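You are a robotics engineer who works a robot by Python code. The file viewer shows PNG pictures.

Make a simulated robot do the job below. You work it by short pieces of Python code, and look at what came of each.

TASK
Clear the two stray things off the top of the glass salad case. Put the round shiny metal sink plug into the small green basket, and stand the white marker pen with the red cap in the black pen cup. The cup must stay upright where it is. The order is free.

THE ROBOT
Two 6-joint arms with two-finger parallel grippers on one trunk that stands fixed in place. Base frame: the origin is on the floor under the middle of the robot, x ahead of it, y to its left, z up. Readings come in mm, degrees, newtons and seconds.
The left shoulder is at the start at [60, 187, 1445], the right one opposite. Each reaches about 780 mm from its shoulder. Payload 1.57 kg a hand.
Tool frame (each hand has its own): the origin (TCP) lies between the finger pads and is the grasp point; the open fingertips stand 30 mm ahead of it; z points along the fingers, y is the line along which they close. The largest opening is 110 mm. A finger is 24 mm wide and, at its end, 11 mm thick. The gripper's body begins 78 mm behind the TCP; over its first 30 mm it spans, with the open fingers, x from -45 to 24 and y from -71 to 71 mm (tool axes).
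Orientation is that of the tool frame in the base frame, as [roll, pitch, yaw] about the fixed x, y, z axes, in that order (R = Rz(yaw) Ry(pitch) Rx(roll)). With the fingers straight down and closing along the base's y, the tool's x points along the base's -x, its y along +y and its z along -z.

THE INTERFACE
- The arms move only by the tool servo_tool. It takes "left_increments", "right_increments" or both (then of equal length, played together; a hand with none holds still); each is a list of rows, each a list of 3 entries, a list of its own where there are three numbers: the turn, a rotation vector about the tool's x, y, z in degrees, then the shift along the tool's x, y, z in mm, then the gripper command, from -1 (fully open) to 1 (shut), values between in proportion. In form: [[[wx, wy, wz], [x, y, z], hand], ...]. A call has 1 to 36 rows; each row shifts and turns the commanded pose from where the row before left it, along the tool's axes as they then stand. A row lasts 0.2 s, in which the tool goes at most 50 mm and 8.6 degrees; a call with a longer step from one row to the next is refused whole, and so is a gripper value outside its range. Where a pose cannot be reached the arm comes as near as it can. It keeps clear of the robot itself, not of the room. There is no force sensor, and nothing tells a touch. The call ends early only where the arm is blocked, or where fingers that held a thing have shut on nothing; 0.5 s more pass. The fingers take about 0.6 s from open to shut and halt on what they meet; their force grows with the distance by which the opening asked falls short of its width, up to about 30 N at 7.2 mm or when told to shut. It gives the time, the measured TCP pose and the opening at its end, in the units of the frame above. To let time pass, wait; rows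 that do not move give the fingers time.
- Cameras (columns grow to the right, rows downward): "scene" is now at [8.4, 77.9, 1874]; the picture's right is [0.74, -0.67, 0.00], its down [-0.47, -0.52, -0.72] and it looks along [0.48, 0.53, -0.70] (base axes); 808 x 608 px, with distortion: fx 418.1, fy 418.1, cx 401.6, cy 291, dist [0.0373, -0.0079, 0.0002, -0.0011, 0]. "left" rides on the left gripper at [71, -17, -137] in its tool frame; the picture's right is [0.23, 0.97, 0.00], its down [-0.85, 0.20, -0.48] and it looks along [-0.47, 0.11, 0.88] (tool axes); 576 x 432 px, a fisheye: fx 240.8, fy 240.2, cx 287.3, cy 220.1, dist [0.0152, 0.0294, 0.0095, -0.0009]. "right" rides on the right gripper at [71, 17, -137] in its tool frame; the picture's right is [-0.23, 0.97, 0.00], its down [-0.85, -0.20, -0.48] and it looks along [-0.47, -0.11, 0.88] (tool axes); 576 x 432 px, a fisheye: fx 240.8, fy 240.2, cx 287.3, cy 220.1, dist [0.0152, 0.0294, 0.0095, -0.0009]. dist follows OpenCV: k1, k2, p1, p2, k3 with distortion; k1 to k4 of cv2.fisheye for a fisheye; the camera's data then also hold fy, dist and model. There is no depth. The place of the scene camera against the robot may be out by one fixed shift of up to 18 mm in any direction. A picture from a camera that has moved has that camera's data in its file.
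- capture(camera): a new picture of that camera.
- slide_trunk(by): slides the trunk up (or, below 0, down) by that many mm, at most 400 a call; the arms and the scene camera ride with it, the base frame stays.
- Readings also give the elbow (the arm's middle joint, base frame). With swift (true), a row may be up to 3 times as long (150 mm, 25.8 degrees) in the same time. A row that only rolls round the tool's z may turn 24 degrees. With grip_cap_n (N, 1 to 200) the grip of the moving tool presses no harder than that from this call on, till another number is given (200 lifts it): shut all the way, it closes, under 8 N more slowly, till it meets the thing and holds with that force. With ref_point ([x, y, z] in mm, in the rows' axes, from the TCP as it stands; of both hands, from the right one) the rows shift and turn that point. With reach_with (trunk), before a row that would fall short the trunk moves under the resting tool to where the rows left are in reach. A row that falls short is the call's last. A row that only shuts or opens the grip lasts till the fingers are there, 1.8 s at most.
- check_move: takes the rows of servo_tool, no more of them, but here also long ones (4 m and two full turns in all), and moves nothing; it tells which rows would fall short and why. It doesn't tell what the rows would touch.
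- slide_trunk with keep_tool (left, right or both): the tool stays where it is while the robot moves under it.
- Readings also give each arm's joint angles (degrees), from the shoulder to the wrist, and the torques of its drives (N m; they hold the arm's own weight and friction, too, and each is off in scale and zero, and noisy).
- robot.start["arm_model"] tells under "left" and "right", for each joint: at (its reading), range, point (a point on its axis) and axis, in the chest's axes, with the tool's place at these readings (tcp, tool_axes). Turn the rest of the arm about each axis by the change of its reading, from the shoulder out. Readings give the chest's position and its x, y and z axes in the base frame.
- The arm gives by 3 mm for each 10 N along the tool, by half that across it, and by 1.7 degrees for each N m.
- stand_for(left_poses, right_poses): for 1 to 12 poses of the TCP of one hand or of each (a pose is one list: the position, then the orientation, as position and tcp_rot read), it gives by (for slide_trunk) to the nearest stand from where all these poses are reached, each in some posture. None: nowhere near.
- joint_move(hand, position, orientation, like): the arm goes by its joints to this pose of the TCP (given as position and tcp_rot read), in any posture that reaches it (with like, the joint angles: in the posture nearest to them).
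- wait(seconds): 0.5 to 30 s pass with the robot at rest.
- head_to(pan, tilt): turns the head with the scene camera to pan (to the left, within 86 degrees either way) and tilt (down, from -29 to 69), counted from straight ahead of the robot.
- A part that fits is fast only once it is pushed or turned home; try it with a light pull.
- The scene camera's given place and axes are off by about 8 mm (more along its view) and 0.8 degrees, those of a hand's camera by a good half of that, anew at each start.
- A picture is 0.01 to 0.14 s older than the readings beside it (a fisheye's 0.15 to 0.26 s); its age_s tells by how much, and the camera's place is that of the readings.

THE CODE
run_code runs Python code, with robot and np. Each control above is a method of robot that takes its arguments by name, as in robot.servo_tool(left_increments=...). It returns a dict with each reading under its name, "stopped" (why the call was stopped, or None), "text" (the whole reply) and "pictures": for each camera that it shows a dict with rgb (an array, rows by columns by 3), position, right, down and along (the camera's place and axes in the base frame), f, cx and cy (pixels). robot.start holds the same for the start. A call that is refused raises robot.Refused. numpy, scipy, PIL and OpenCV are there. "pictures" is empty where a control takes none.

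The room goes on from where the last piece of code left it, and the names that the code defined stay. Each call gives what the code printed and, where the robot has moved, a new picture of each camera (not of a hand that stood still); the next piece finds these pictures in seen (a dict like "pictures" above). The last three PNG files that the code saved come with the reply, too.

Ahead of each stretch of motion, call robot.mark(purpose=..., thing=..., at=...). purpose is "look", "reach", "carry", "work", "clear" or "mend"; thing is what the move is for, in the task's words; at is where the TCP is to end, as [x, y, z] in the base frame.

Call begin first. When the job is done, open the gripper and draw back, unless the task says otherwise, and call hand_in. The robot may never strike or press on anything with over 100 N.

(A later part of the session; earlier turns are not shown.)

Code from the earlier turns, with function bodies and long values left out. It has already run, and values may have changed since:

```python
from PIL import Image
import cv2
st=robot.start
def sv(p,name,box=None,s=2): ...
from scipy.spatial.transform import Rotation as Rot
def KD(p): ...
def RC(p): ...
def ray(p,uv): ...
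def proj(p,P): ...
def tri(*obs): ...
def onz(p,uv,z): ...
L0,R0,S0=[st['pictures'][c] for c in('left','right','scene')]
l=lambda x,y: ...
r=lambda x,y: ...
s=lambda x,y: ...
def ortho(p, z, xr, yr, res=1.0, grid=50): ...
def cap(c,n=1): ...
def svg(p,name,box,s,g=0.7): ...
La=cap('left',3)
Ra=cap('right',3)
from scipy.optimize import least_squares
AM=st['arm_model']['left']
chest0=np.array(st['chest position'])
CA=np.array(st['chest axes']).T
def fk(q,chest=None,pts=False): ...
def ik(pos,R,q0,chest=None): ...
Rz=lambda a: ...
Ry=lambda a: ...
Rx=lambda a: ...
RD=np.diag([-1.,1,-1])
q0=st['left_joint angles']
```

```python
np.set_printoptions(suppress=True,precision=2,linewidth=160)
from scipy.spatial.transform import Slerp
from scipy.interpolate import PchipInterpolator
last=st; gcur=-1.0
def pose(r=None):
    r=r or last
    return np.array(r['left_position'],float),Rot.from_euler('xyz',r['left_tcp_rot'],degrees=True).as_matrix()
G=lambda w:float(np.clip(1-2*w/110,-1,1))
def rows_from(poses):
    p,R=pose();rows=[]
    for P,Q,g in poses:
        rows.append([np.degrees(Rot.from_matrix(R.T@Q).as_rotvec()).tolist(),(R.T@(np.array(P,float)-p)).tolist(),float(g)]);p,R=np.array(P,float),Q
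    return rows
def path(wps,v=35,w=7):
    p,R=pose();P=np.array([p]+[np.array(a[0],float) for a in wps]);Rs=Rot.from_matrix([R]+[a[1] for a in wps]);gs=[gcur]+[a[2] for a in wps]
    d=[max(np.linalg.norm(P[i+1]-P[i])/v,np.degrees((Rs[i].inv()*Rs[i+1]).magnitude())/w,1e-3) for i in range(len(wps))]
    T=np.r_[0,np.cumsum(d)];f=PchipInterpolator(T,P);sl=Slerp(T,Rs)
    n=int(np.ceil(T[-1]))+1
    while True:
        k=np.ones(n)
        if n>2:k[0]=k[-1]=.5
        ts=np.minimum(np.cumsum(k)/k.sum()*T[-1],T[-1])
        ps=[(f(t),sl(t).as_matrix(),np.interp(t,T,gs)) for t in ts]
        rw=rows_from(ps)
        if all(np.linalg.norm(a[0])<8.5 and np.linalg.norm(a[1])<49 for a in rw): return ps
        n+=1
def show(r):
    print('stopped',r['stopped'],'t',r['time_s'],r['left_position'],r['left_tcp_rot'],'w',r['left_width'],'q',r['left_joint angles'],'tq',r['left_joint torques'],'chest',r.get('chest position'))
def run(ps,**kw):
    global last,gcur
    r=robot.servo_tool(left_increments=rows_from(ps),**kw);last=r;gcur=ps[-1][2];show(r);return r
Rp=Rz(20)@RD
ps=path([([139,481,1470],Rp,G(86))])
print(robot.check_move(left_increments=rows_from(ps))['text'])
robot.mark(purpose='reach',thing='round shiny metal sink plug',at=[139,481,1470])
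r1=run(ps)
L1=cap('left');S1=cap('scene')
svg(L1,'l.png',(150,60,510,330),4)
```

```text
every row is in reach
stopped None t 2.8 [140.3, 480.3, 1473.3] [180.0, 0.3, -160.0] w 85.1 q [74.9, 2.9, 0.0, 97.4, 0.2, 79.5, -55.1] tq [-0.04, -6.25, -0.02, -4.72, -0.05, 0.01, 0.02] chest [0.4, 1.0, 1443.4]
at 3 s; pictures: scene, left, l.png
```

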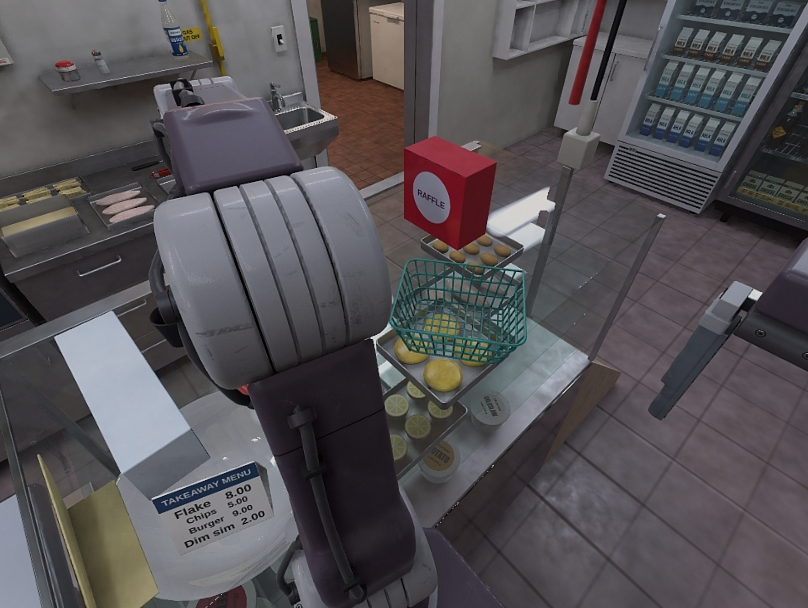

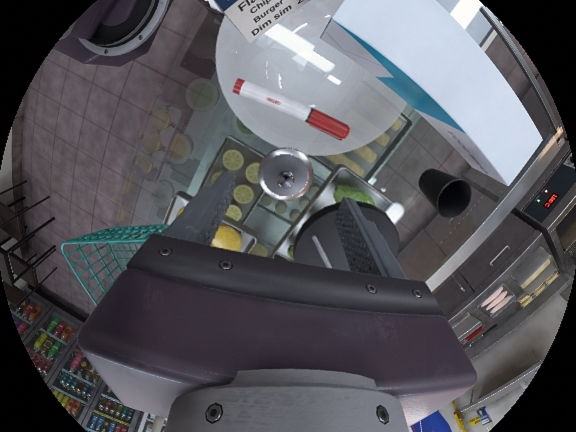

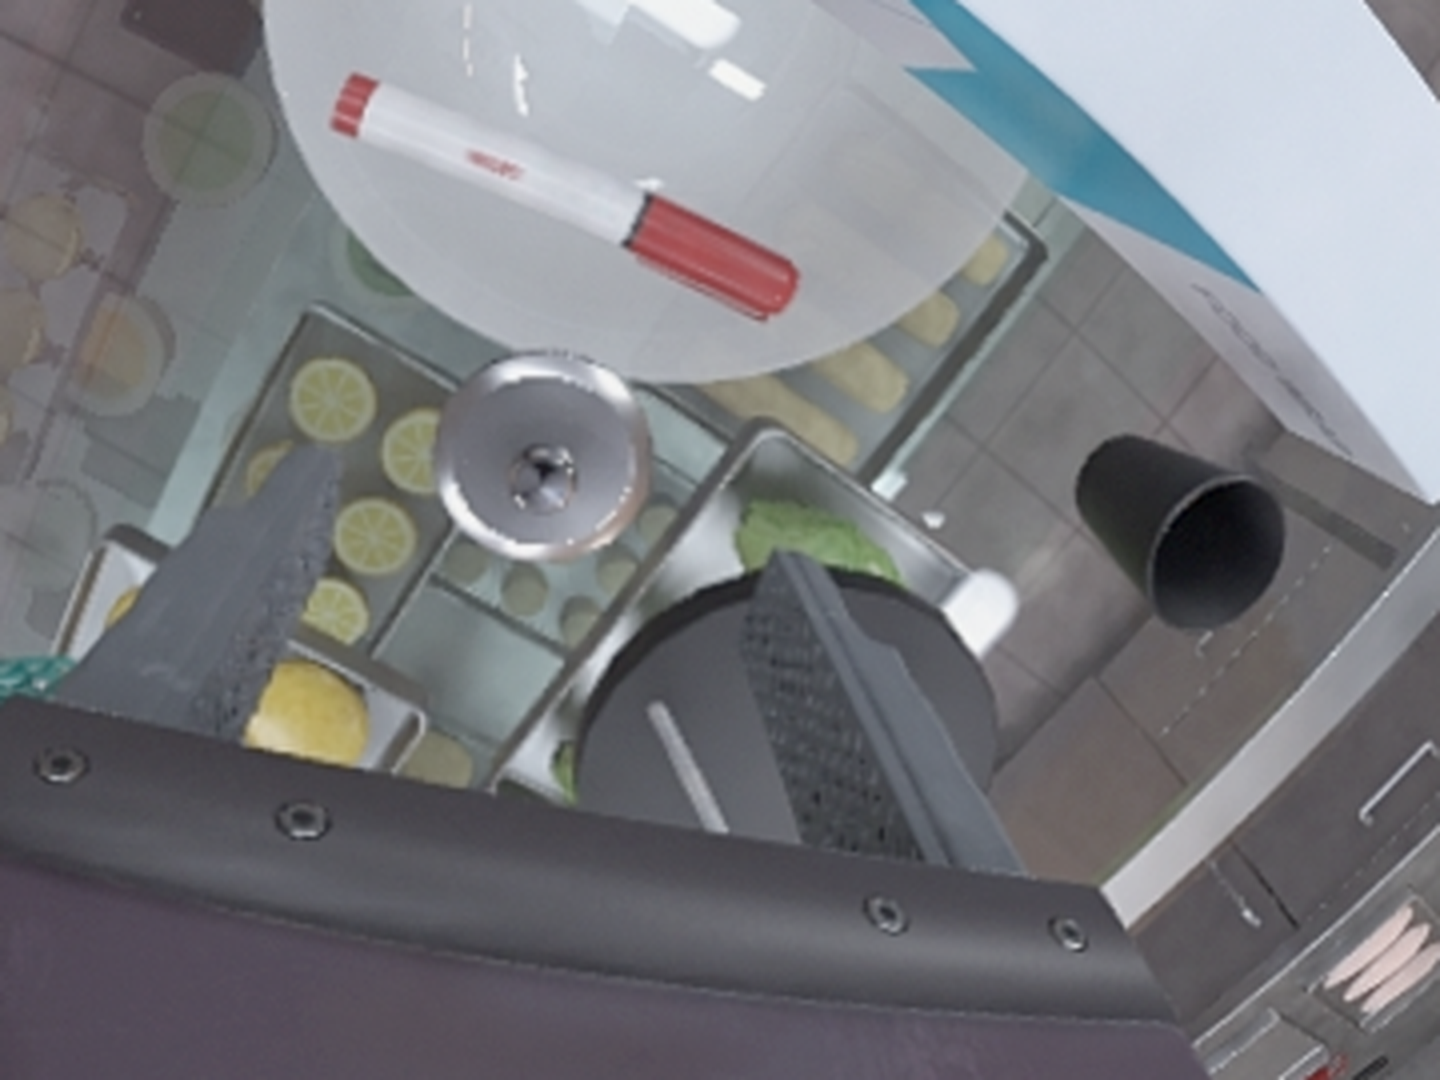

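```python
c=robot.capture(camera='left');print(c['text'])
print({k:v for k,v in L1.items() if k!='rgb'})
l1=lambda x,y:(L1,(150+x/4-.5,60+y/4-.5))
la=lambda x,y:(La,(270+x/7-.5,140+y/7-.5))
ra=lambda x,y:(Ra,(456+x/8-.5,y/8-.5))
print('tail red centre',tri(l(280,527),l1(355,104)),tri(l(280,527),l1(355,104),ra(173,87)))
print('join',tri(la(208,103),l1(638,220)))
print('tip',tri(la(406,112),l1(797,294)))
print('plug c',tri(la(202,383),l1(543,456)))
print('knob',tri(la(204,413),l1(544,479)))
print('rod base',tri(la(424,622),l1(657,710)))
print('cup top',tri(la(1010,240),l1(1216,552)))
print('box corner',tri(l(435,334),(L1,(331.5,14.5))),tri(l(1088,526),(L1,(509.5,185.5))))
Image.fromarray(np.hstack([ortho(La,1348,(0,280),(360,740),0.45),ortho(L1,1348,(0,280),(360,740),0.45)])).save('o.png')
svg(L1,'l.png',(245,135,325,215),12)
```

```text
taken
{'position': array([  76.4,  440.5, 1609.5]), 'right': array([-0.55,  0.84, -0.  ]), 'down': array([0.73, 0.48, 0.48]), 'along': array([ 0.4 ,  0.26, -0.88]), 'f': 240.8, 'cx': 287.3, 'cy': 220.1, 'fy': 240.2, 'dist': array([ 0.02,  0.03,  0.01, -0.  ]), 'model': 'fisheye', 'age_s': 0.247}
tail red centre (array([  92.2,  386.2, 1330.9]), [0.4, 0.4]) (array([  90.2,  389.5, 1349.2]), [2.8, 1.1, 1.8])
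join (array([  78.4,  470.6, 1331.5]), [0.3, 0.3])
tip (array([  69. ,  519.6, 1331.2]), [0.8, 0.8])
plug c (array([ 156.1,  489.1, 1318.4]), [0.3, 0.3])
knob (array([ 156. ,  489.2, 1339.8]), [0.2, 0.2])
rod base (array([ 200.8,  562.7, 1344.1]), [0.5, 0.5])
cup top (array([  47.3,  659.8, 1380.7]), [0.6, 0.6])
box corner (array([  -2.9,  431.3, 1403.3]), [1.2, 1.2]) (array([ -12.3,  697.8, 1403.7]), [0.1, 0.1])
at 3 s; pictures: o.png, l.png
```

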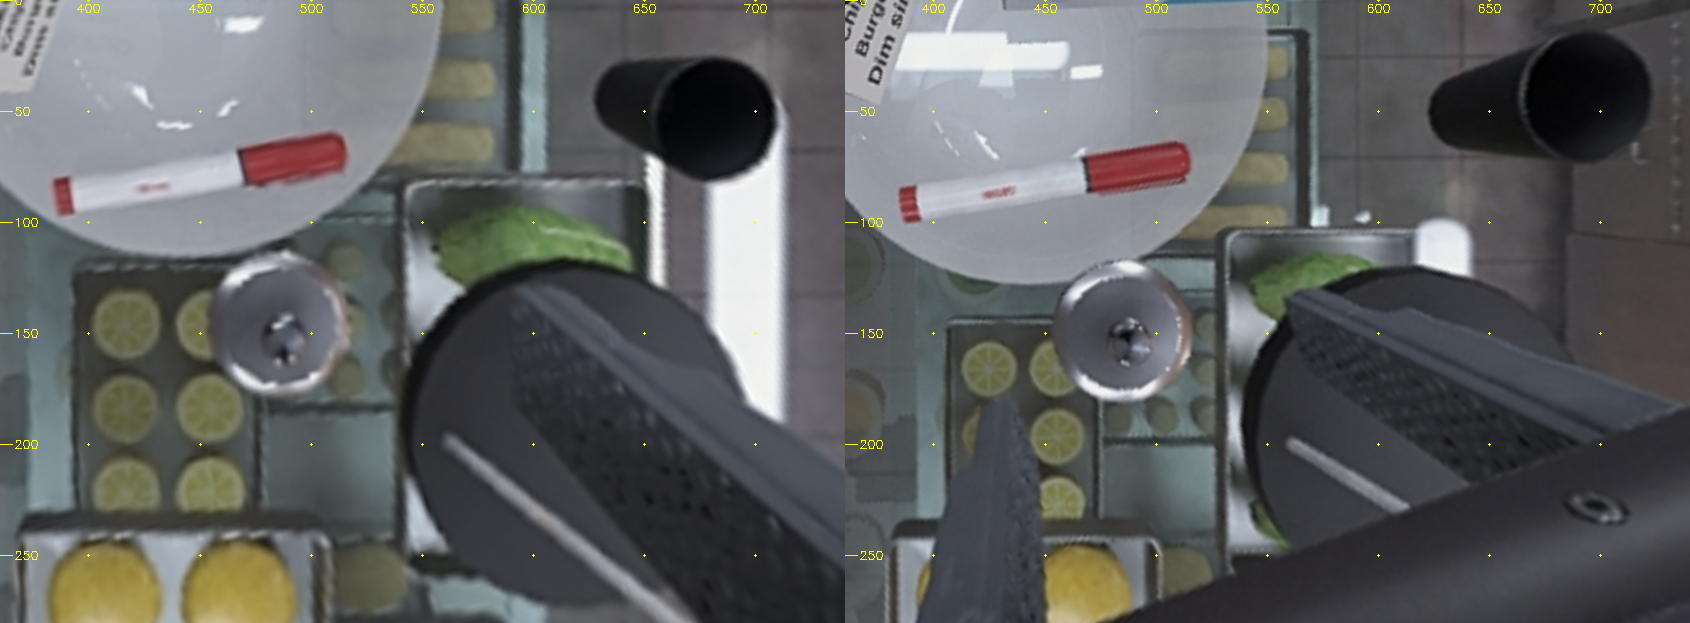

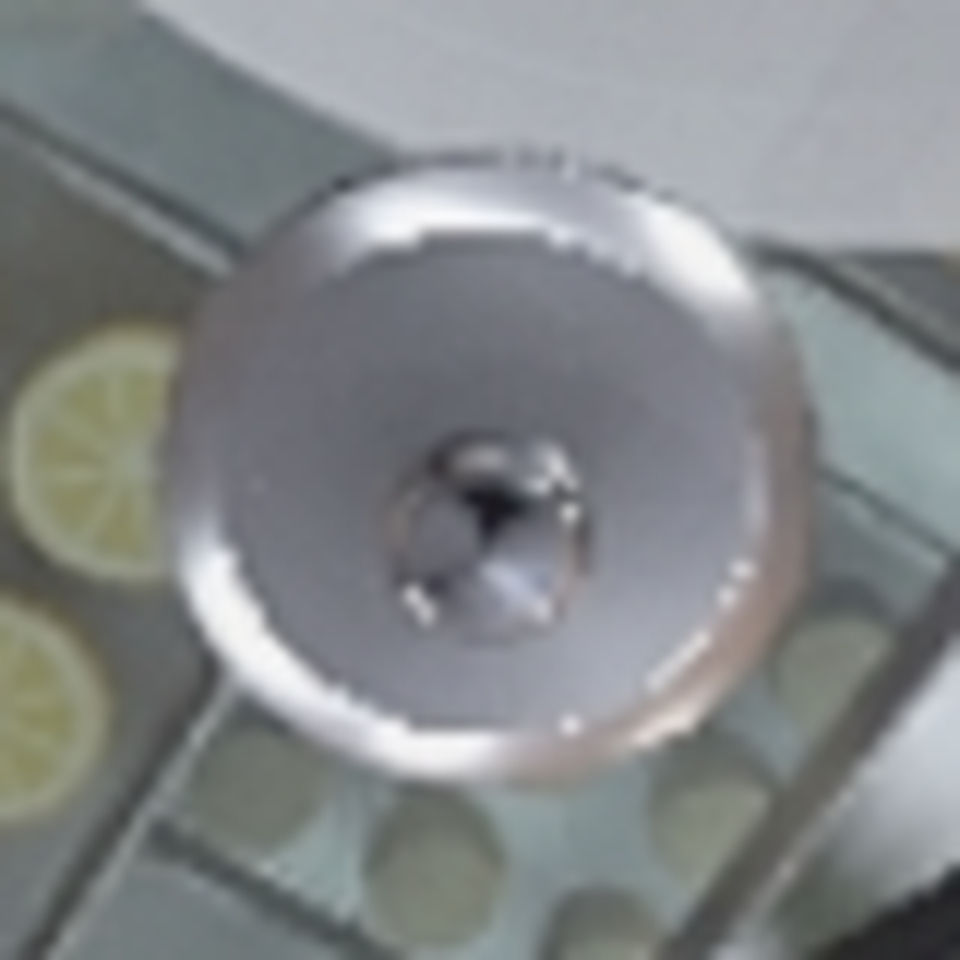

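```python
print({k:v for k,v in c.items() if k not in('pictures','text')})
print(seen['left']['position'],L1['position'],La['position'],L0['position'])
L1=cap('left',3);S1=cap('scene',3)
svg(L1,'l.png',None,2.5,.8)
svg(S1,'s.png',(0,280,320,608),4,.8)
svg(S1,'s2.png',(370,120,690,440),4,.8)
```

```text
{'stopped': None, 'taken': ''}
[  76.4  440.5 1609.5] [  76.4  440.5 1609.5] [  -7.1  431.  1737.6] [  -7.1  431.  1737.6]
at 3 s; pictures: l.png, s.png, s2.png
```

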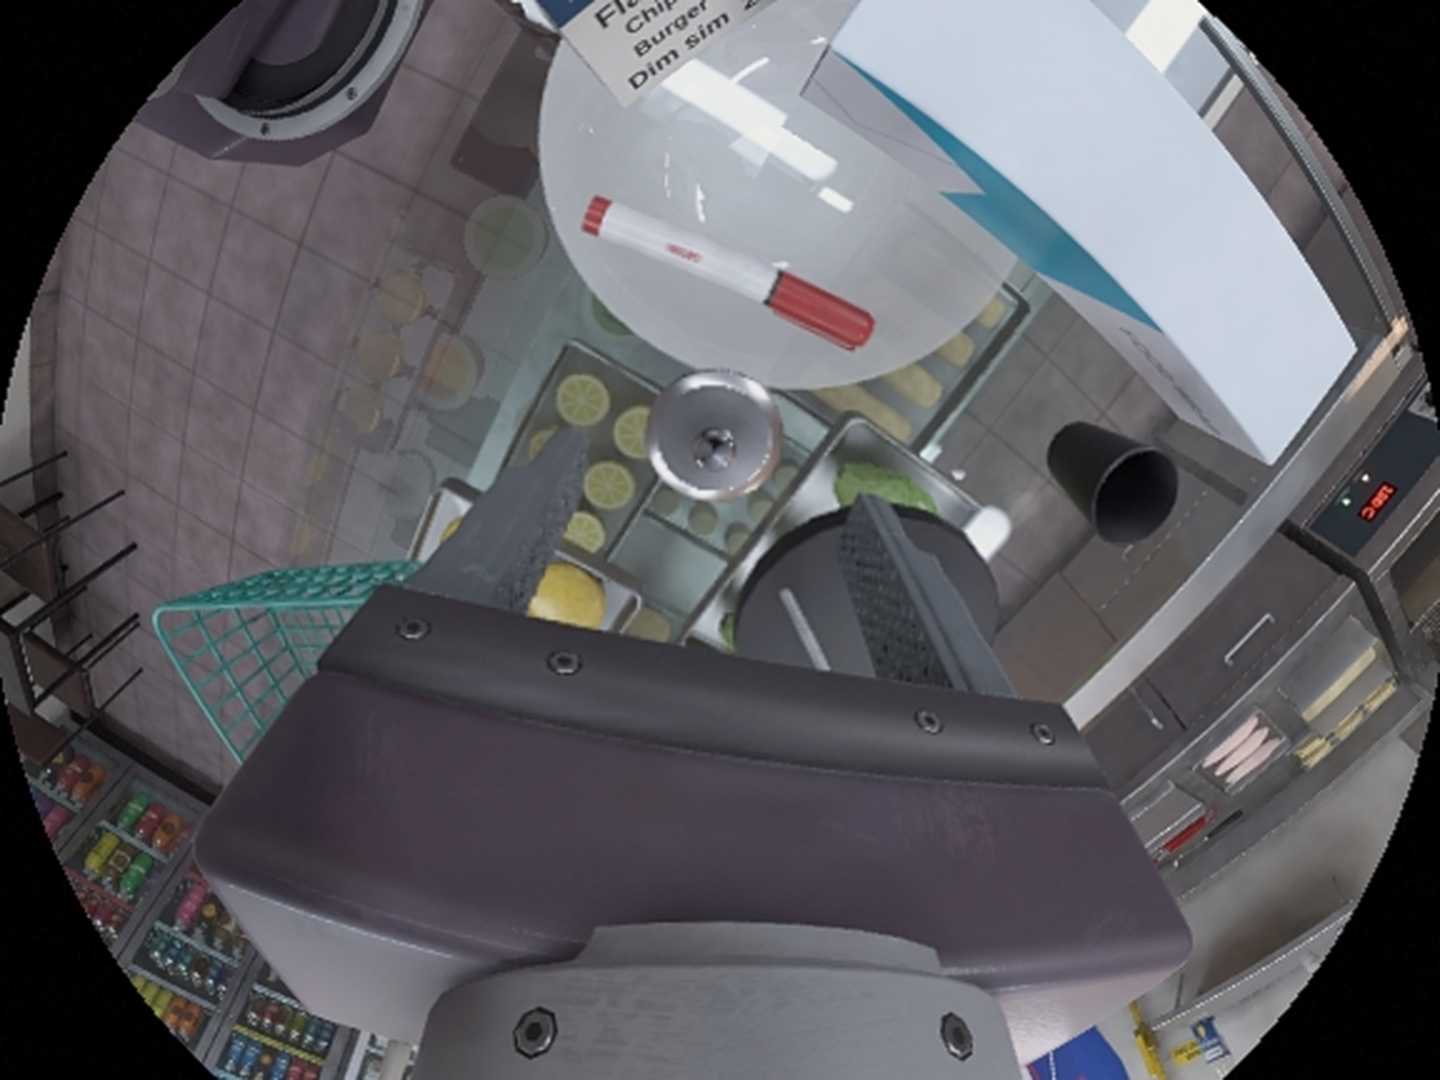

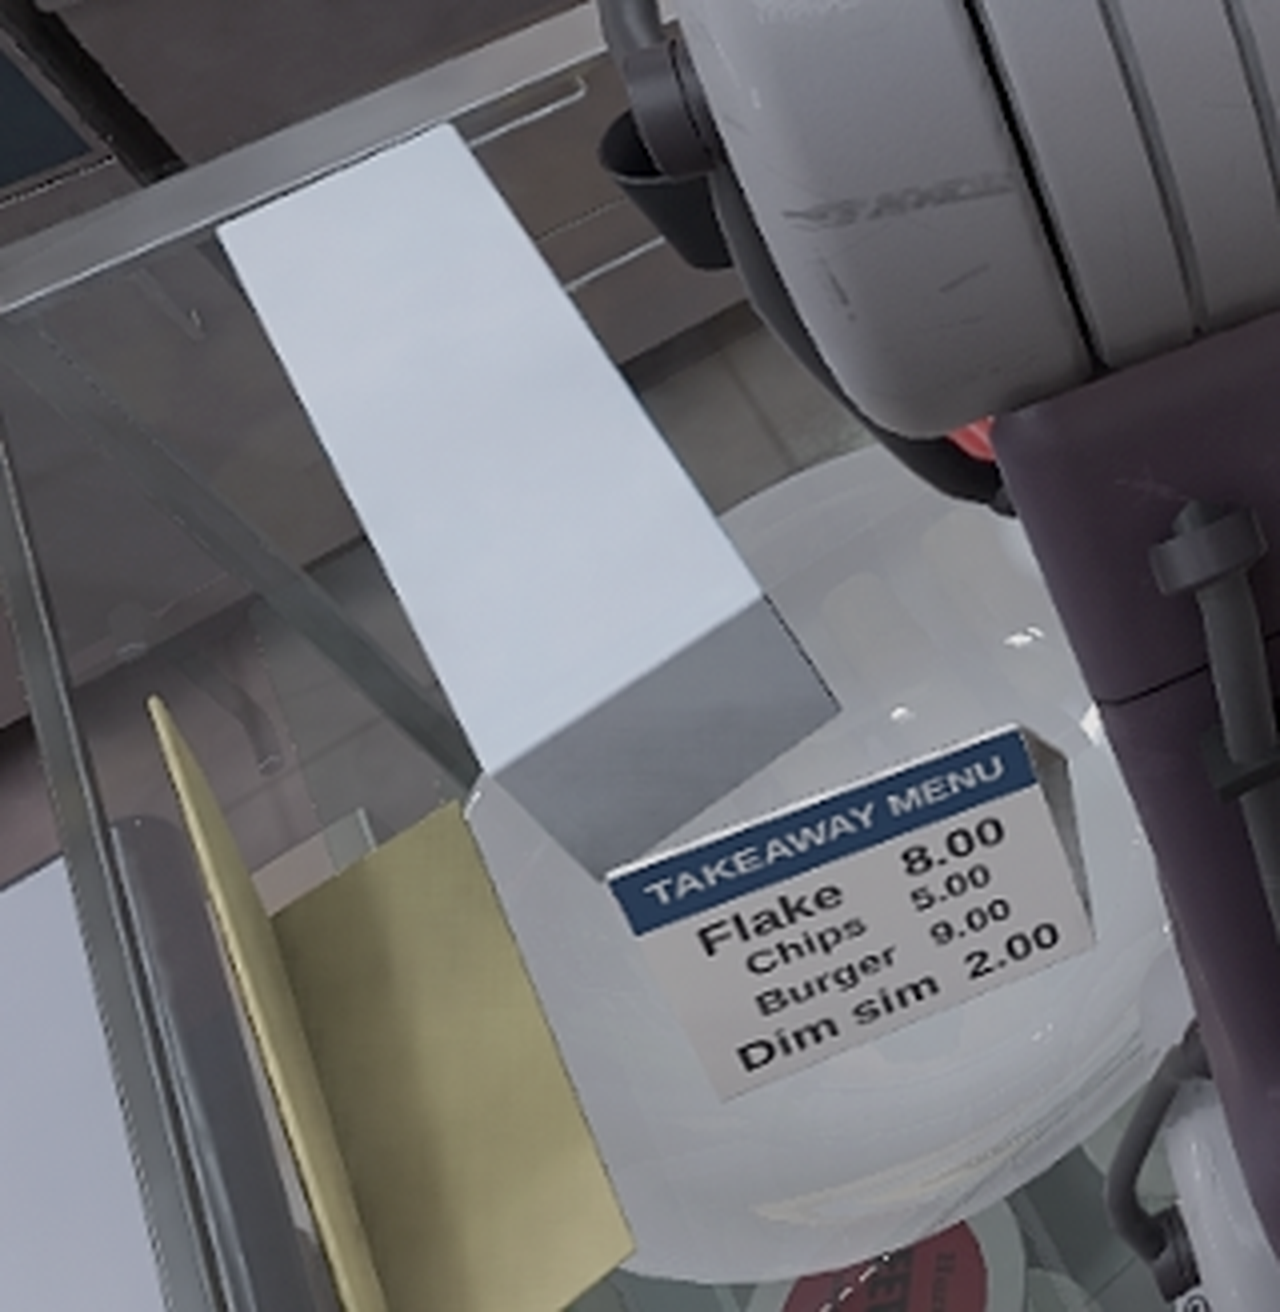

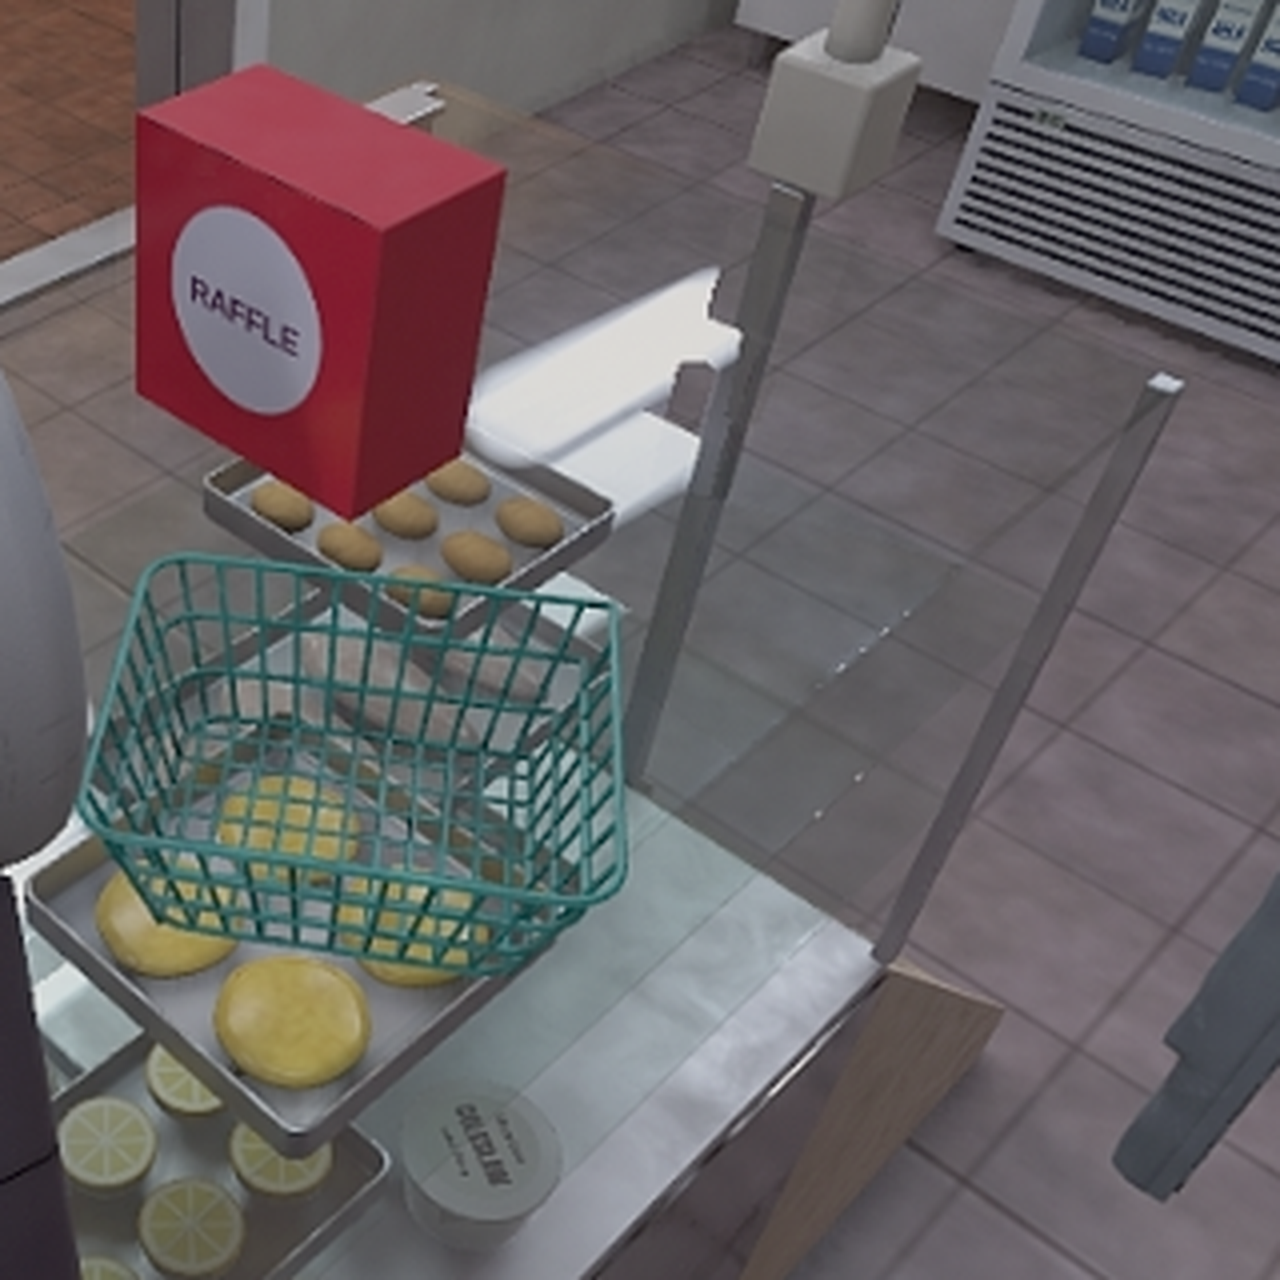

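```python
print(fk(r1['left_joint angles'])[0],fk(st['left_joint angles'])[0])
def over(p,P,box,s,name=None,g=.7,lines=()):
    im=(255*(p['rgb']/255.)**g).astype(np.uint8)[box[1]:box[3],box[0]:box[2]]
    im=cv2.resize(im,None,fx=s,fy=s,interpolation=cv2.INTER_CUBIC)
    tr=lambda X:((proj(p,X)+.5-np.array(box[:2]))*s)
    if len(P):
        for u in tr(P): cv2.circle(im,(int(round(u[0])),int(round(u[1]))),2,(255,0,255),-1)
    for Ln in lines: cv2.polylines(im,[tr(Ln).round().astype(np.int32)],False,(0,255,0),1)
    if name: Image.fromarray(im).save(name)
    return im
CN=np.array([71,-17,-137.])
for p,rr in((L0,st),(L1,r1)):
    P,R=pose(rr);print(R.T@(p['position']-P),Rot.from_matrix(R.T@RC(p)).as_euler('xyz',degrees=True))
    P,R=fk(rr['left_joint angles']);print('  fk',R.T@(p['position']-P),Rot.from_matrix(R.T@RC(p)).as_euler('xyz',degrees=True))
RN=Rot.from_matrix([pose(st)[1].T@RC(L0),pose(r1)[1].T@RC(L1)]).mean().as_matrix();print(RN.T.round(3).tolist())
def toolof(p):
    R=RC(p)@RN.T;return p['position']-R@CN,R
def fing(p,w):
    P,R=toolof(p)
    return [P+np.array([[12,s*w/2,-50],[12,s*w/2,0],[5,s*w/2,30],[-5,s*w/2,30],[-12,s*w/2,0],[-12,s*w/2,-50]])@R.T for s in(-1,1)]
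a=over(La,[],(150,150,430,280),6,lines=fing(La,109.9));b=over(L1,[],(150,150,430,280),6,lines=fing(L1,85.1))
Image.fromarray(np.vstack([a,b])).save('o.png')
```

```text
[ 140.05  478.14 1472.32] [  66.    444.39 1599.31]
[  72.44  -14.64 -138.15] [-28.64  -0.05  76.91]
  fk [  73.1   -13.62 -138.26] [-28.55  -0.03  76.91]
[  72.94  -15.54 -136.58] [-28.55  -0.02  76.9 ]
  fk [  71.98  -13.68 -137.54] [-28.56  -0.08  76.74]
[[0.227, 0.974, 0.001], [-0.855, 0.199, -0.479], [-0.466, 0.108, 0.878]]
at 3 s; pictures: o.png
```

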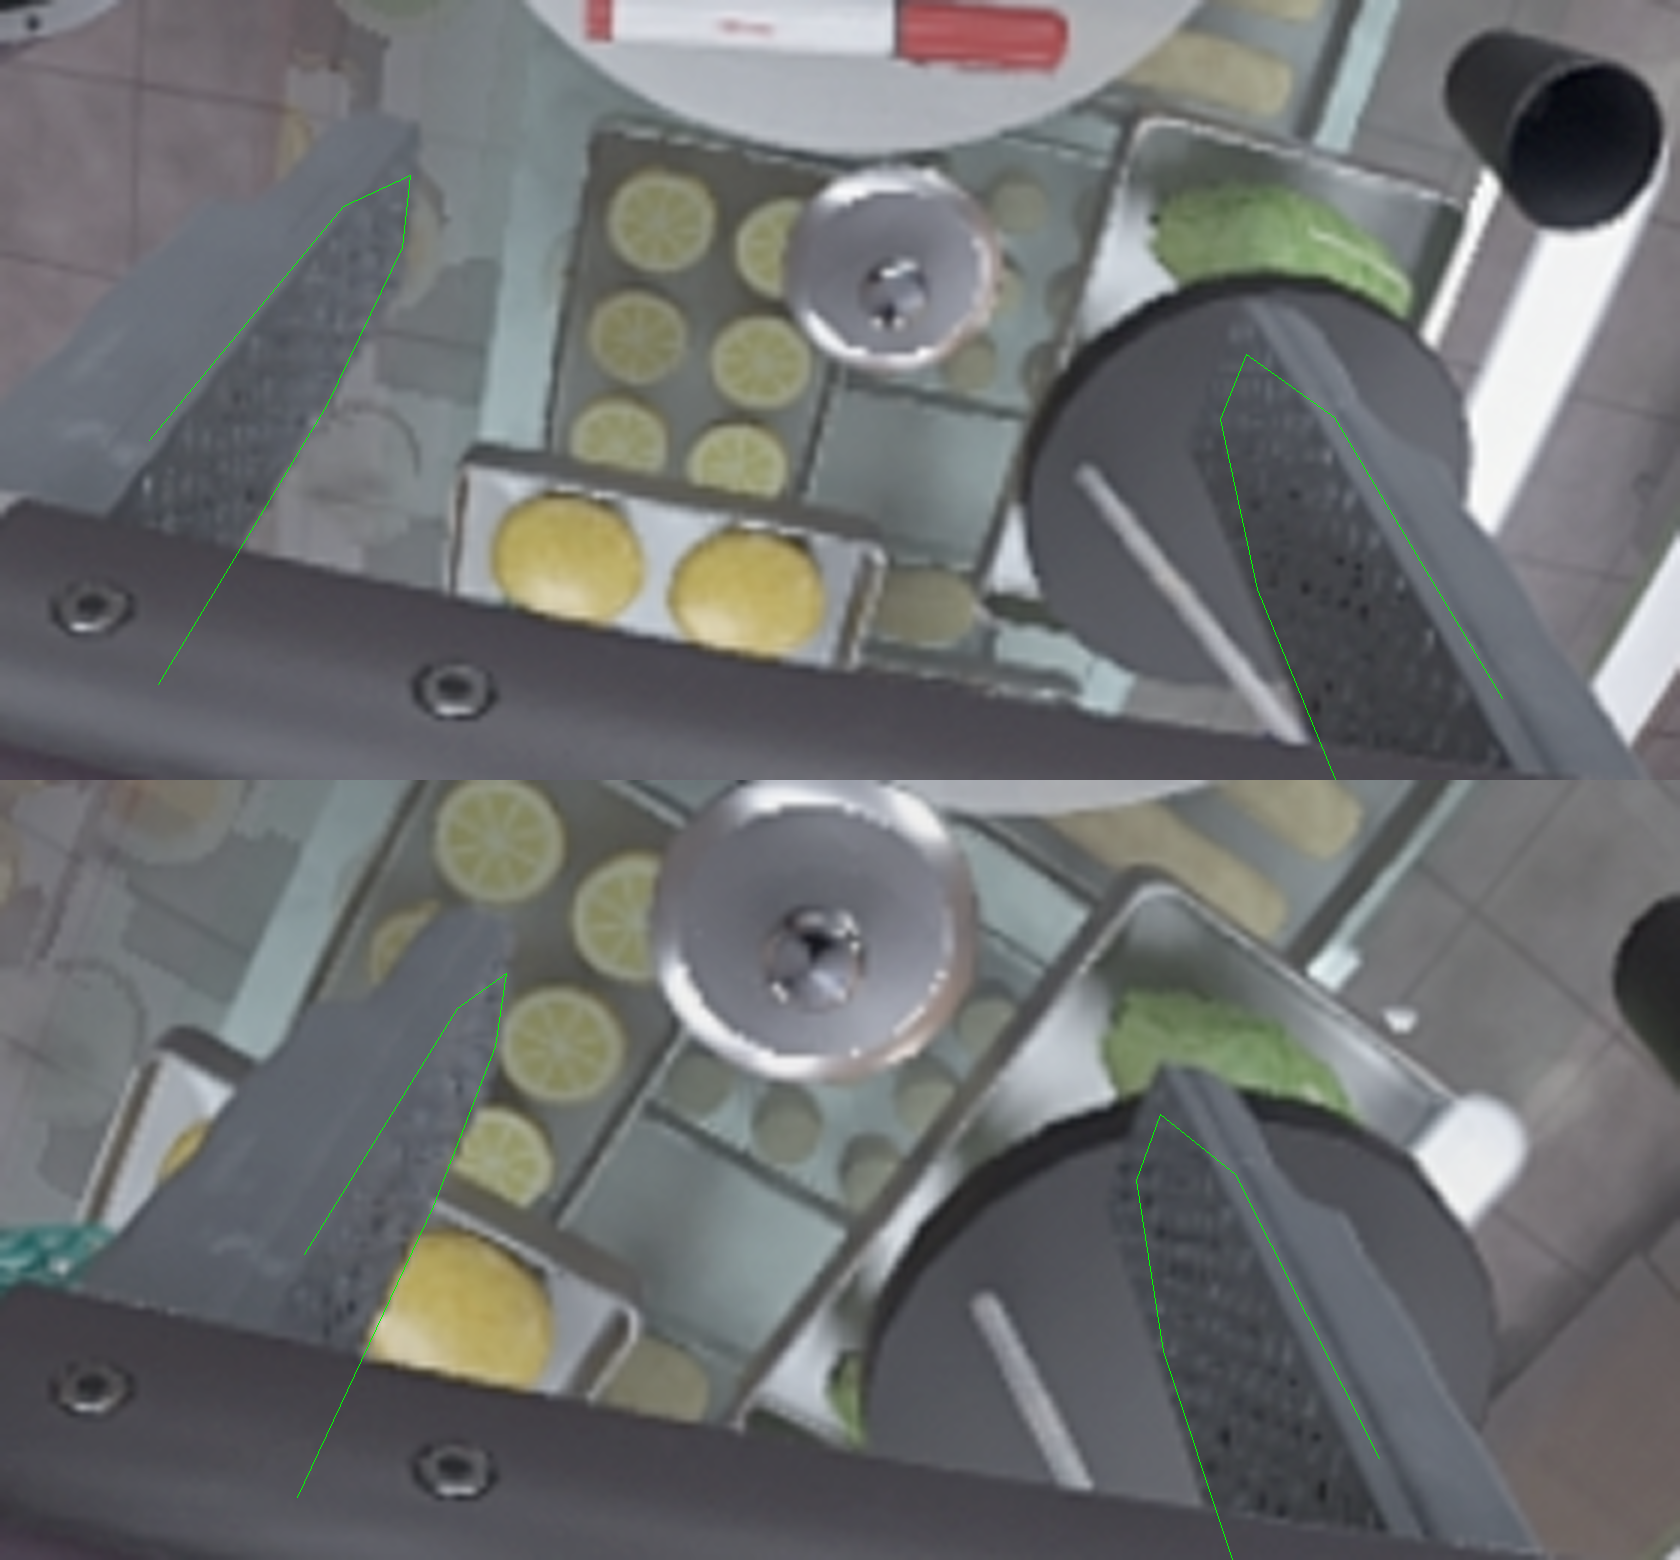

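```python
def cr(name,x0,y0,s): return lambda x,y:(name,(x0+x/s-.5,y0+y/s-.5))
PICS={'L0':(La,'left'),'L1':(L1,'left'),'R':(Ra,'right'),'S':(S1,'scene')}
a0=cr('L0',180,20,4);a7=cr('L0',270,140,7);a6=cr('L0',150,150,6);a25=cr('L0',0,0,2.5)
b4=cr('L1',150,60,4);b25=cr('L1',0,0,2.5);b6=cr('L1',150,150,6);b12=cr('L1',245,135,12)
r4=cr('R',340,0,4);r8=cr('R',456,0,8);sA=cr('S',0,280,4);sB=cr('S',370,120,4);s2=cr('S',0,0,2)
OBS={
'boxNR':[a0(435,334),b25(831,48),sA(765,594)],
'boxFR':[a0(1088,526),b25(1272,464),sA(449,123)],
'boxFL':[a0(1146,354),b25(1356,349),sA(218,230)],
'boxNL':[a0(475,125),sA(488,775)],
'boxNRbot':[b25(803,95),sA(840,712)],
'menubot':[a0(265,407),b25(626,107)],
'menuTR':[a0(156,391),sA(1020,725)],
'menuTL':[a0(303,133),sA(606,872)],
'yel1':[a0(237,58),sA(634,1250)],
'yel2':[a0(617,139),sA(457,799)],
'lem11':[a6(661,220),b4(332,399),r4(296,415)],
'lem21':[a6(637,335),r4(301,503),sB(190,1224)],
'lem22':[a6(760,361),r4(378,494),sB(106,1140),b4(374,536)],
'yround':[a6(567,560),r4(394,618),sB(292,1020)],
'glid':[a0(148,488),r4(175,325),b4(208,137)],
'tail':[a0(280,527),b4(355,104),r8(173,87)],
'join':[a7(208,103),b4(638,220)],
'tip':[a7(406,112),b4(797,292)],
'plug':[a6(895,268),b12(492,470)],
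'knob':[a6(896,295),b12(490,547)],
'rod':[a6(1086,471),b6(984,1300-780)],
'cuptop':[a7(1010,240),b4(1216,552)],
'raf1':[r4(822,857),sB(137,391)],
'raf2':[r4(665,903),sB(352,519)],
'raf3':[r4(857,1060),sB(384,232)],
'raf4':[r4(805,1172),sB(506,171)],
'raf5':[r4(636,1013),sB(461,455)],
'led':[a25(1366,311),b25(1347,501)],
}
FING=[((12,-54.95,30),a6(417,125)),((12,54.95,30),a6(1245,297)),((12,-42.55,30),b6(512,138)),((12,42.55,30),b6(1166,287))]
def adj(p,m,e=np.zeros(6)):
    q=dict(p);R=RC(p);q['position']=p['position']+R@m[:3]+e[:3]
    R2=Rot.from_rotvec(np.radians(e[3:])).as_matrix()@R@Rot.from_rotvec(np.radians(m[3:])).as_matrix()
    q['right'],q['down'],q['along']=R2.T;return q
def ba(plane={},verbose=True):
    pn=list(PICS);on=list(OBS);cams=['left','right','scene']
    X0=np.array([tri(*[(PICS[n][0],uv) for n,uv in OBS[k]])[0] for k in on])
    def un(x):
        m=x[:18].reshape(3,6);e=x[18:18+6*len(pn)].reshape(-1,6);X=x[18+6*len(pn):-1].reshape(-1,3)
        return m,e,X,{n:adj(PICS[n][0],m[cams.index(PICS[n][1])],e[i]) for i,n in enumerate(pn)}
    byp={n:[(i,uv) for i,k in enumerate(on) for nn,uv in OBS[k] if nn==n] for n in pn}
    def f(x):
        m,e,X,A=un(x);res=[]
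        for n in pn:
            if byp[n]: res.append(((proj(A[n],X[[i for i,_ in byp[n]]])-np.array([uv for _,uv in byp[n]]))/.5).ravel())
        for Pt,(n,uv) in FING:
            P,R=toolof(PICS[n][0]);res.append((proj(adj(PICS[n][0],m[0]),P+R@np.array(Pt))[0]-uv)/1.2)
        res.append((m/np.array([[3,3,4,.4,.4,.4],[3,3,4,.4,.4,.4],[8,8,10,.7,.7,.7]])).ravel())
        res.append((e/np.array([.7,.7,.7,.1,.1,.1])).ravel())
        res.append(np.array([(X[on.index(k),2]-x[-1]-h)/sg for k,(h,sg) in plane.items()]+[(x[-1]-1330)/100]))
        return np.concatenate(res)
    o=least_squares(f,np.r_[np.zeros(18+6*len(pn)),X0.ravel(),1330],loss='soft_l1',f_scale=2)
    m,e,X,A=un(o.x);sd=np.sqrt(np.diag(np.linalg.inv(o.jac.T@o.jac)));sX=sd[18+6*len(pn):-1].reshape(-1,3)
    if verbose:
        print('cost',o.cost,'glass',o.x[-1],sd[-1]);print(m);print(e)
        for i,k in enumerate(on): print(k,X[i].round(1),sX[i].round(1),[round(float(np.linalg.norm(proj(A[n],X[i])[0]-uv)),1) for n,uv in OBS[k]])
    return m,dict(zip(on,X)),A,o.x[-1]
PL={'boxNRbot':(0,1),'menubot':(.5,1),'raf1':(0,1),'raf2':(0,1),'raf5':(0,1),'tail':(9,1),'join':(9.5,1),'tip':(10,1),'yel1':(2,1.5),'yel2':(2,1.5)}
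m,X,A,zg=ba()
m,X,A,zg=ba(PL)
```

```text
cost 119.3843531512151 glass 1330.0 100.0
[[ 1.4   0.76 -4.43 -0.08 -0.14  0.07]
 [-0.35 -2.33  5.75  0.15 -0.51 -0.27]
 [ 3.86  3.84 11.61  0.57 -0.35  0.01]]
[[-0.18 -0.18  0.15 -0.01 -0.06  0.06]
 [ 0.18  0.2   0.09 -0.02  0.04 -0.07]
 [-0.04 -0.01 -0.18 -0.03  0.02  0.  ]
 [ 0.03 -0.01 -0.05  0.01 -0.    0.  ]]
boxNR [  -3.1  432.9 1403.1] [1.1 1.1 2.8] [0.6, 0.1, 0.4]
boxFR [ -13.1  700.2 1404.5] [1.6 3.1 3.4] [0.3, 0.3, 0.3]
boxFL [ -87.1  699.5 1402.8] [1.9 2.8 3.3] [0.2, 0.0, 0.1]
boxNL [ -77.1  429.4 1405.3] [1.4 1.4 3.1] [0.4, 0.2]
boxNRbot [  -4.3  432.3 1329.9] [1.3 1.3 3.2] [0.1, 0.1]
menubot [  41.9  370.2 1329.4] [1.3 1.6 5. ] [0.0, 0.0]
menuTR [  33.2  343.3 1408.7] [1.3 1.3 3.1] [0.1, 0.0]
menuTL [ -61.3  376.7 1413.6] [1.3 1.4 3.1] [0.2, 0.1]
yel1 [-101.6  329.8 1330.6] [1.7 1.8 3.6] [0.5, 0.2]
yel2 [-101.5  485.  1330.7] [1.6 1.8 3.6] [0.2, 0.1]
lem11 [ 277.4  403.1 1015.9] [3.3 2.5 7.6] [0.2, 0.5, 0.4]
lem21 [ 347.1  402.4 1016.6] [3.8 2.8 8. ] [0.1, 0.8, 0.5]
lem22 [ 347.5  472.8 1016.6] [3.8 2.9 7.5] [0.1, 0.6, 0.2, 0.3]
yround [ 404.3  393.8 1161.4] [3.8 2.5 5.9] [0.2, 0.5, 0.4]
glid [ 156.1  280.3 1108.8] [2.6 2.5 6.6] [8.2, 17.0, 0.5]
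tail [  90.3  387.  1339.5] [1.3 1.2 3.4] [0.2, 0.2, 0.1]
join [  77.1  470.5 1338.7] [1.3 1.3 6.1] [0.2, 0.1]
tip [  67.6  519.1 1339. ] [1.3 1.9 5.8] [0.4, 0.3]
plug [ 154.2  489.1 1325.3] [ 3.7  2.2 11.4] [0.3, 0.2]
knob [ 156.1  490.  1342.8] [ 3.8  2.2 10.9] [0.1, 0.1]
rod [ 204.5  566.8 1337.7] [ 5.   4.3 10.1] [0.0, 0.0]
cuptop [  46.4  660.  1384.9] [1.5 3.1 4. ] [0.4, 0.3]
raf1 [ 563.6  684.1 1322.2] [ 8.6 10.3  8.8] [0.2, 0.1]
raf2 [ 554.2  509.9 1334. ] [7.7 7.  7.8] [0.0, 0.0]
raf3 [ 558.6  513.6 1491.9] [7.7 7.4 5.5] [0.1, 0.1]
raf4 [ 633.2  505.8 1498.4] [10.1  8.5  6.1] [0.0, 0.0]
raf5 [ 638.4  508.2 1335.3] [10.9  8.6  9.3] [0.7, 0.5]
led [-395.2 1795.4  758.3] [16.5 47.4 33.9] [0.0, 0.0]
cost 121.70226805818884 glass 1330.2132455599765 2.9224127448102224
[[ 1.45  0.82 -4.45 -0.06 -0.15  0.09]
 [-0.96 -2.15  6.87  0.21 -0.39 -0.28]
 [ 2.94  3.49 12.36  0.54 -0.32  0.03]]
[[-0.11 -0.17  0.1  -0.01 -0.06  0.06]
 [ 0.11  0.22  0.15 -0.01  0.04 -0.07]
 [-0.03 -0.05 -0.19 -0.02  0.02  0.  ]
 [ 0.03 -0.   -0.05  0.01 -0.    0.  ]]
boxNR [  -3.1  433.1 1403.8] [1.1 1.1 2.6] [0.7, 0.1, 0.3]
boxFR [ -12.9  699.9 1405. ] [1.6 3.1 3.3] [0.3, 0.3, 0.3]
boxFL [ -86.7  699.1 1403.3] [1.8 2.8 3.2] [0.1, 0.0, 0.1]
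boxNL [ -76.9  429.5 1406.2] [1.3 1.3 2.9] [0.4, 0.2]
boxNRbot [  -4.3  432.5 1330.4] [1.3 1.3 3. ] [0.1, 0.1]
menubot [  41.8  370.5 1330.7] [1.3 1.3 3.1] [0.1, 0.0]
menuTR [  33.1  343.6 1409.5] [1.2 1.2 2.9] [0.1, 0.0]
menuTL [ -61.1  376.9 1414.5] [1.3 1.3 2.8] [0.2, 0.1]
yel1 [-101.3  330.1 1331.9] [1.7 1.7 3.1] [0.5, 0.2]
yel2 [-101.1  484.8 1332. ] [1.6 1.7 3.1] [0.2, 0.1]
lem11 [ 276.8  403.1 1017.1] [3.2 2.5 7.2] [0.2, 0.5, 0.4]
lem21 [ 346.3  402.4 1017.9] [3.7 2.7 7.6] [0.1, 0.8, 0.5]
lem22 [ 346.7  472.6 1018. ] [3.7 2.8 7.2] [0.1, 0.6, 0.2, 0.3]
yround [ 403.5  393.8 1162.2] [3.7 2.4 5.5] [0.2, 0.5, 0.4]
glid [ 155.7  280.4 1109.3] [2.6 2.4 6.4] [8.2, 17.1, 0.5]
tail [  90.2  387.  1339.3] [1.3 1.2 3. ] [0.1, 0.1, 0.2]
join [  76.9  470.4 1339.7] [1.2 1.2 3.1] [0.2, 0.1]
tip [  67.5  518.8 1340.2] [1.2 1.4 3.1] [0.4, 0.3]
plug [ 153.8  489.  1326.4] [ 3.6  2.1 11.2] [0.3, 0.2]
knob [ 155.7  489.8 1344. ] [ 3.7  2.2 10.8] [0.1, 0.1]
rod [ 204.1  566.5 1338.5] [ 5.   4.3 10. ] [0.0, 0.0]
cuptop [  46.5  659.7 1385.4] [1.4 3.1 3.9] [0.4, 0.3]
raf1 [ 556.   674.7 1329.9] [4.5 4.5 3.1] [0.6, 0.5]
raf2 [ 557.   513.5 1330.4] [4.4 3.5 3.1] [0.3, 0.2]
raf3 [ 559.1  514.7 1491.1] [5.8 5.6 3.8] [0.2, 0.1]
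raf4 [ 633.8  506.9 1497.6] [7.3 6.3 4.1] [0.1, 0.1]
raf5 [ 643.4  512.9 1330.4] [5.4 4.  3.1] [0.8, 0.5]
led [-394.4 1794.3  759.2] [16.  47.  33.4] [0.0, 0.0]
at 3 s; pictures: none, as the robot has not moved
```

```python
OBS.pop('glid');m,X,A,zg=ba(PL,False);print(zg,m[0])
def circ(c,r,n=48):
    t=np.linspace(0,2*np.pi,n+1);return np.c_[c[0]+r*np.cos(t),c[1]+r*np.sin(t),np.full(n+1,c[2])]
def fitc(pts,x0,fixxy=None):
    rs=[ray(A[n],uv) for n,uv in pts]
    def f(x):
        c=x[:2] if fixxy is None else fixxy
        return [np.linalg.norm((o+d*(x[2]-o[2])/d[2])[:2]-c)-x[3] for o,d in rs]
    o=least_squares(f,x0);return o.x.round(1),np.abs(o.fun).max().round(1)
outer=[b12(165,480),b12(820,450),b12(492,160),b12(500,786),b12(255,690),b12(740,675),b12(720,238),b12(265,243),a6(786,262),a6(1003,270),a6(895,167),a6(890,371),r8(401,380),r8(413,460),r8(450,512),r8(495,529),r8(540,505),r8(418,285),r8(570,450)]
print(fitc(outer,[153,489,1333,33]))
inner=[b12(222,490),b12(762,490),b12(480,235),b12(480,733),b12(300,660),b12(690,650),b12(660,285),b12(320,290),r8(436,370),r8(455,450),r8(450,305)]
print(fitc(inner,[153,489,1338,27]))
cuprim=[a7(920,250),a7(1101,225),a7(1035,144),a7(990,340),a7(950,183),a7(1070,300),b4(1150,570),b4(1284,530),b4(1238,477),b4(1196,629),b4(1178,507),b4(1258,597),sA(600,155),sA(650,181),sA(700,180),sA(626,119)]
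print(fitc(cuprim,[46,660,1385,25]))
pc=fitc(outer,[153,489,1333,33])[0]
print('knob',fitc([b12(390,545),b12(592,545),b12(492,645),b12(420,617),b12(563,617),a6(863,295),a6(929,295),a6(892,329)],[153,489,1350,10],pc[:2]))
ls=[circ([*pc[:2],z],r) for z,r in((pc[2],pc[3]),(1355,10))]
cc=fitc(cuprim,[46,660,1385,25])[0];lc=[circ(cc[:3],cc[3]),circ([*cc[:2],zg],19)]
Image.fromarray(np.vstack([np.hstack([over(A['L1'],[],(247,135,327,215),6,lines=ls),over(A['L0'],[],(270,165,330,225),8,lines=ls),over(A['R'],[],(490,20,550,80),8,lines=ls)]),
 np.hstack([over(A['L1'],[],(405,152,485,232),6,lines=lc),over(A['L0'],[],(380,140,440,200),8,lines=lc),over(A['S'],[],(140,295,200,355),8,lines=lc)])])).save('o.png')
```

```text
1330.5005447595656 [ 1.67  0.87 -4.72 -0.06 -0.21  0.08]
(array([ 153. ,  488.3, 1331.8,   33.4]), np.float64(2.4))
(array([ 152.1,  487.5, 1338.9,   26.7]), np.float64(0.4))
(array([  47.1,  661.7, 1384.2,   25.2]), np.float64(3.8))
knob (array([  153. , 13485. ,  1353.5,     9.7]), np.float64(0.2))
at 3 s; pictures: o.png
```

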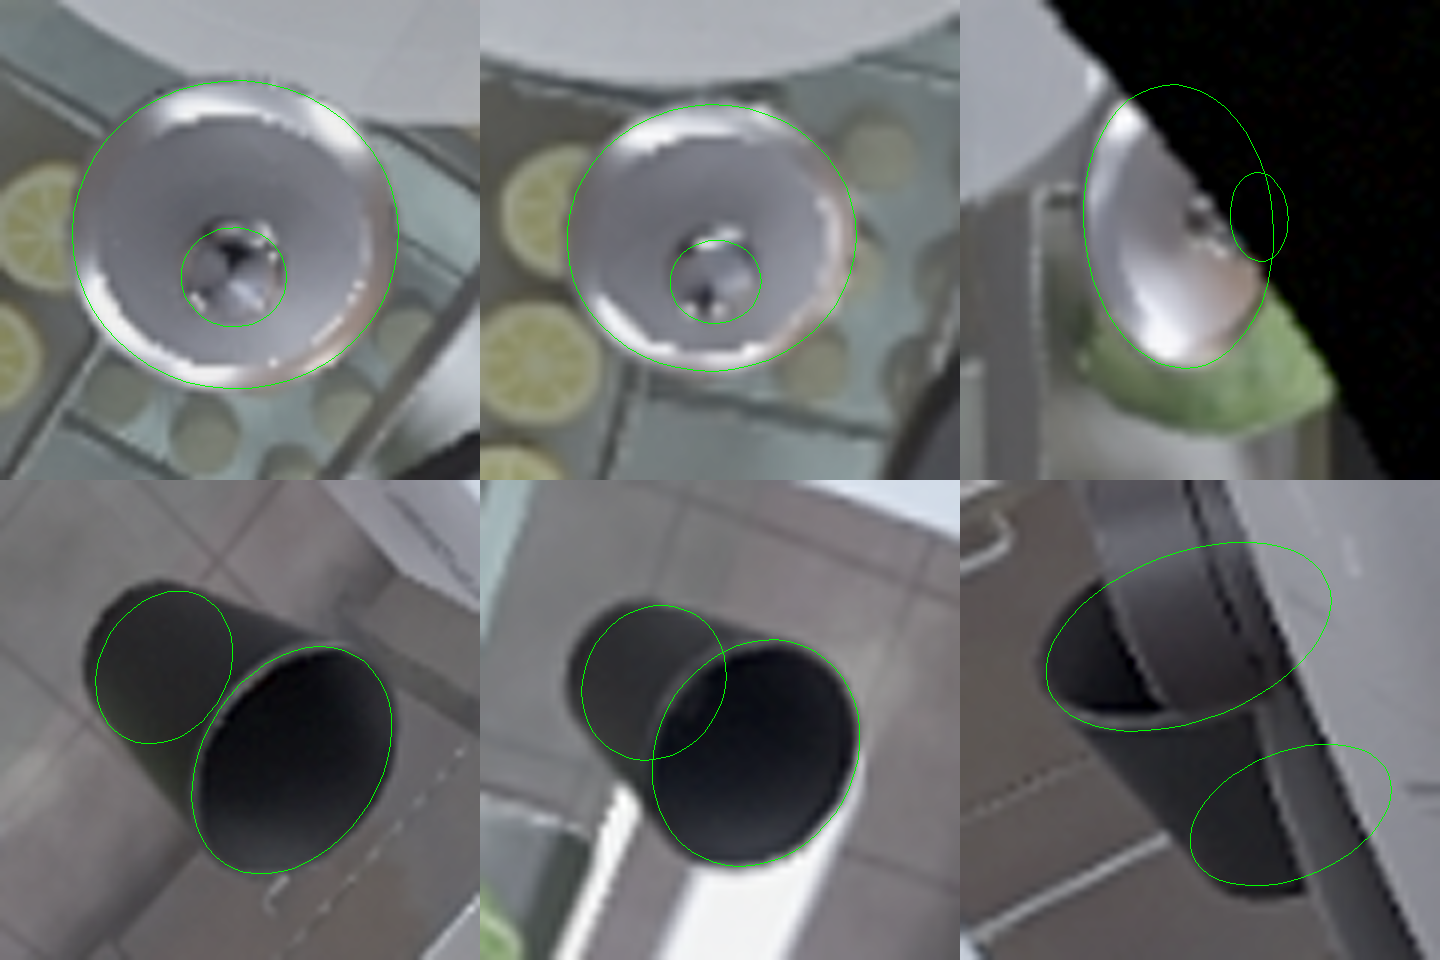

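```python
robot.mark(purpose='reach',thing='round shiny metal sink plug',at=[152.5,488,1374])
r2=run(path([([152.5,488,1400],Rp,G(48))],v=28))
L2=cap('left',3)
P2=adj(L2,m[0]);print(toolof(L2)[0],fk(r2['left_joint angles'])[0])
over(P2,[],(200,120,380,290),7,'o.png',lines=ls)
svg(L2,'l.png',(200,120,380,290),7)
```

```text
stopped None t 4.7 [152.5, 488.7, 1399.6] [-180.0, -0.2, -160.1] w 48.0 q [72.9, 8.1, 0.0, 107.8, -0.1, 64.1, -53.0] tq [-0.06, -6.34, 0.06, -4.92, -0.05, 0.09, 0.02] chest [0.5, 1.3, 1443.4]
[ 151.23  489.71 1400.16] [ 152.57  487.12 1399.17]
at 5 s; pictures: scene, left, o.png, l.png
```

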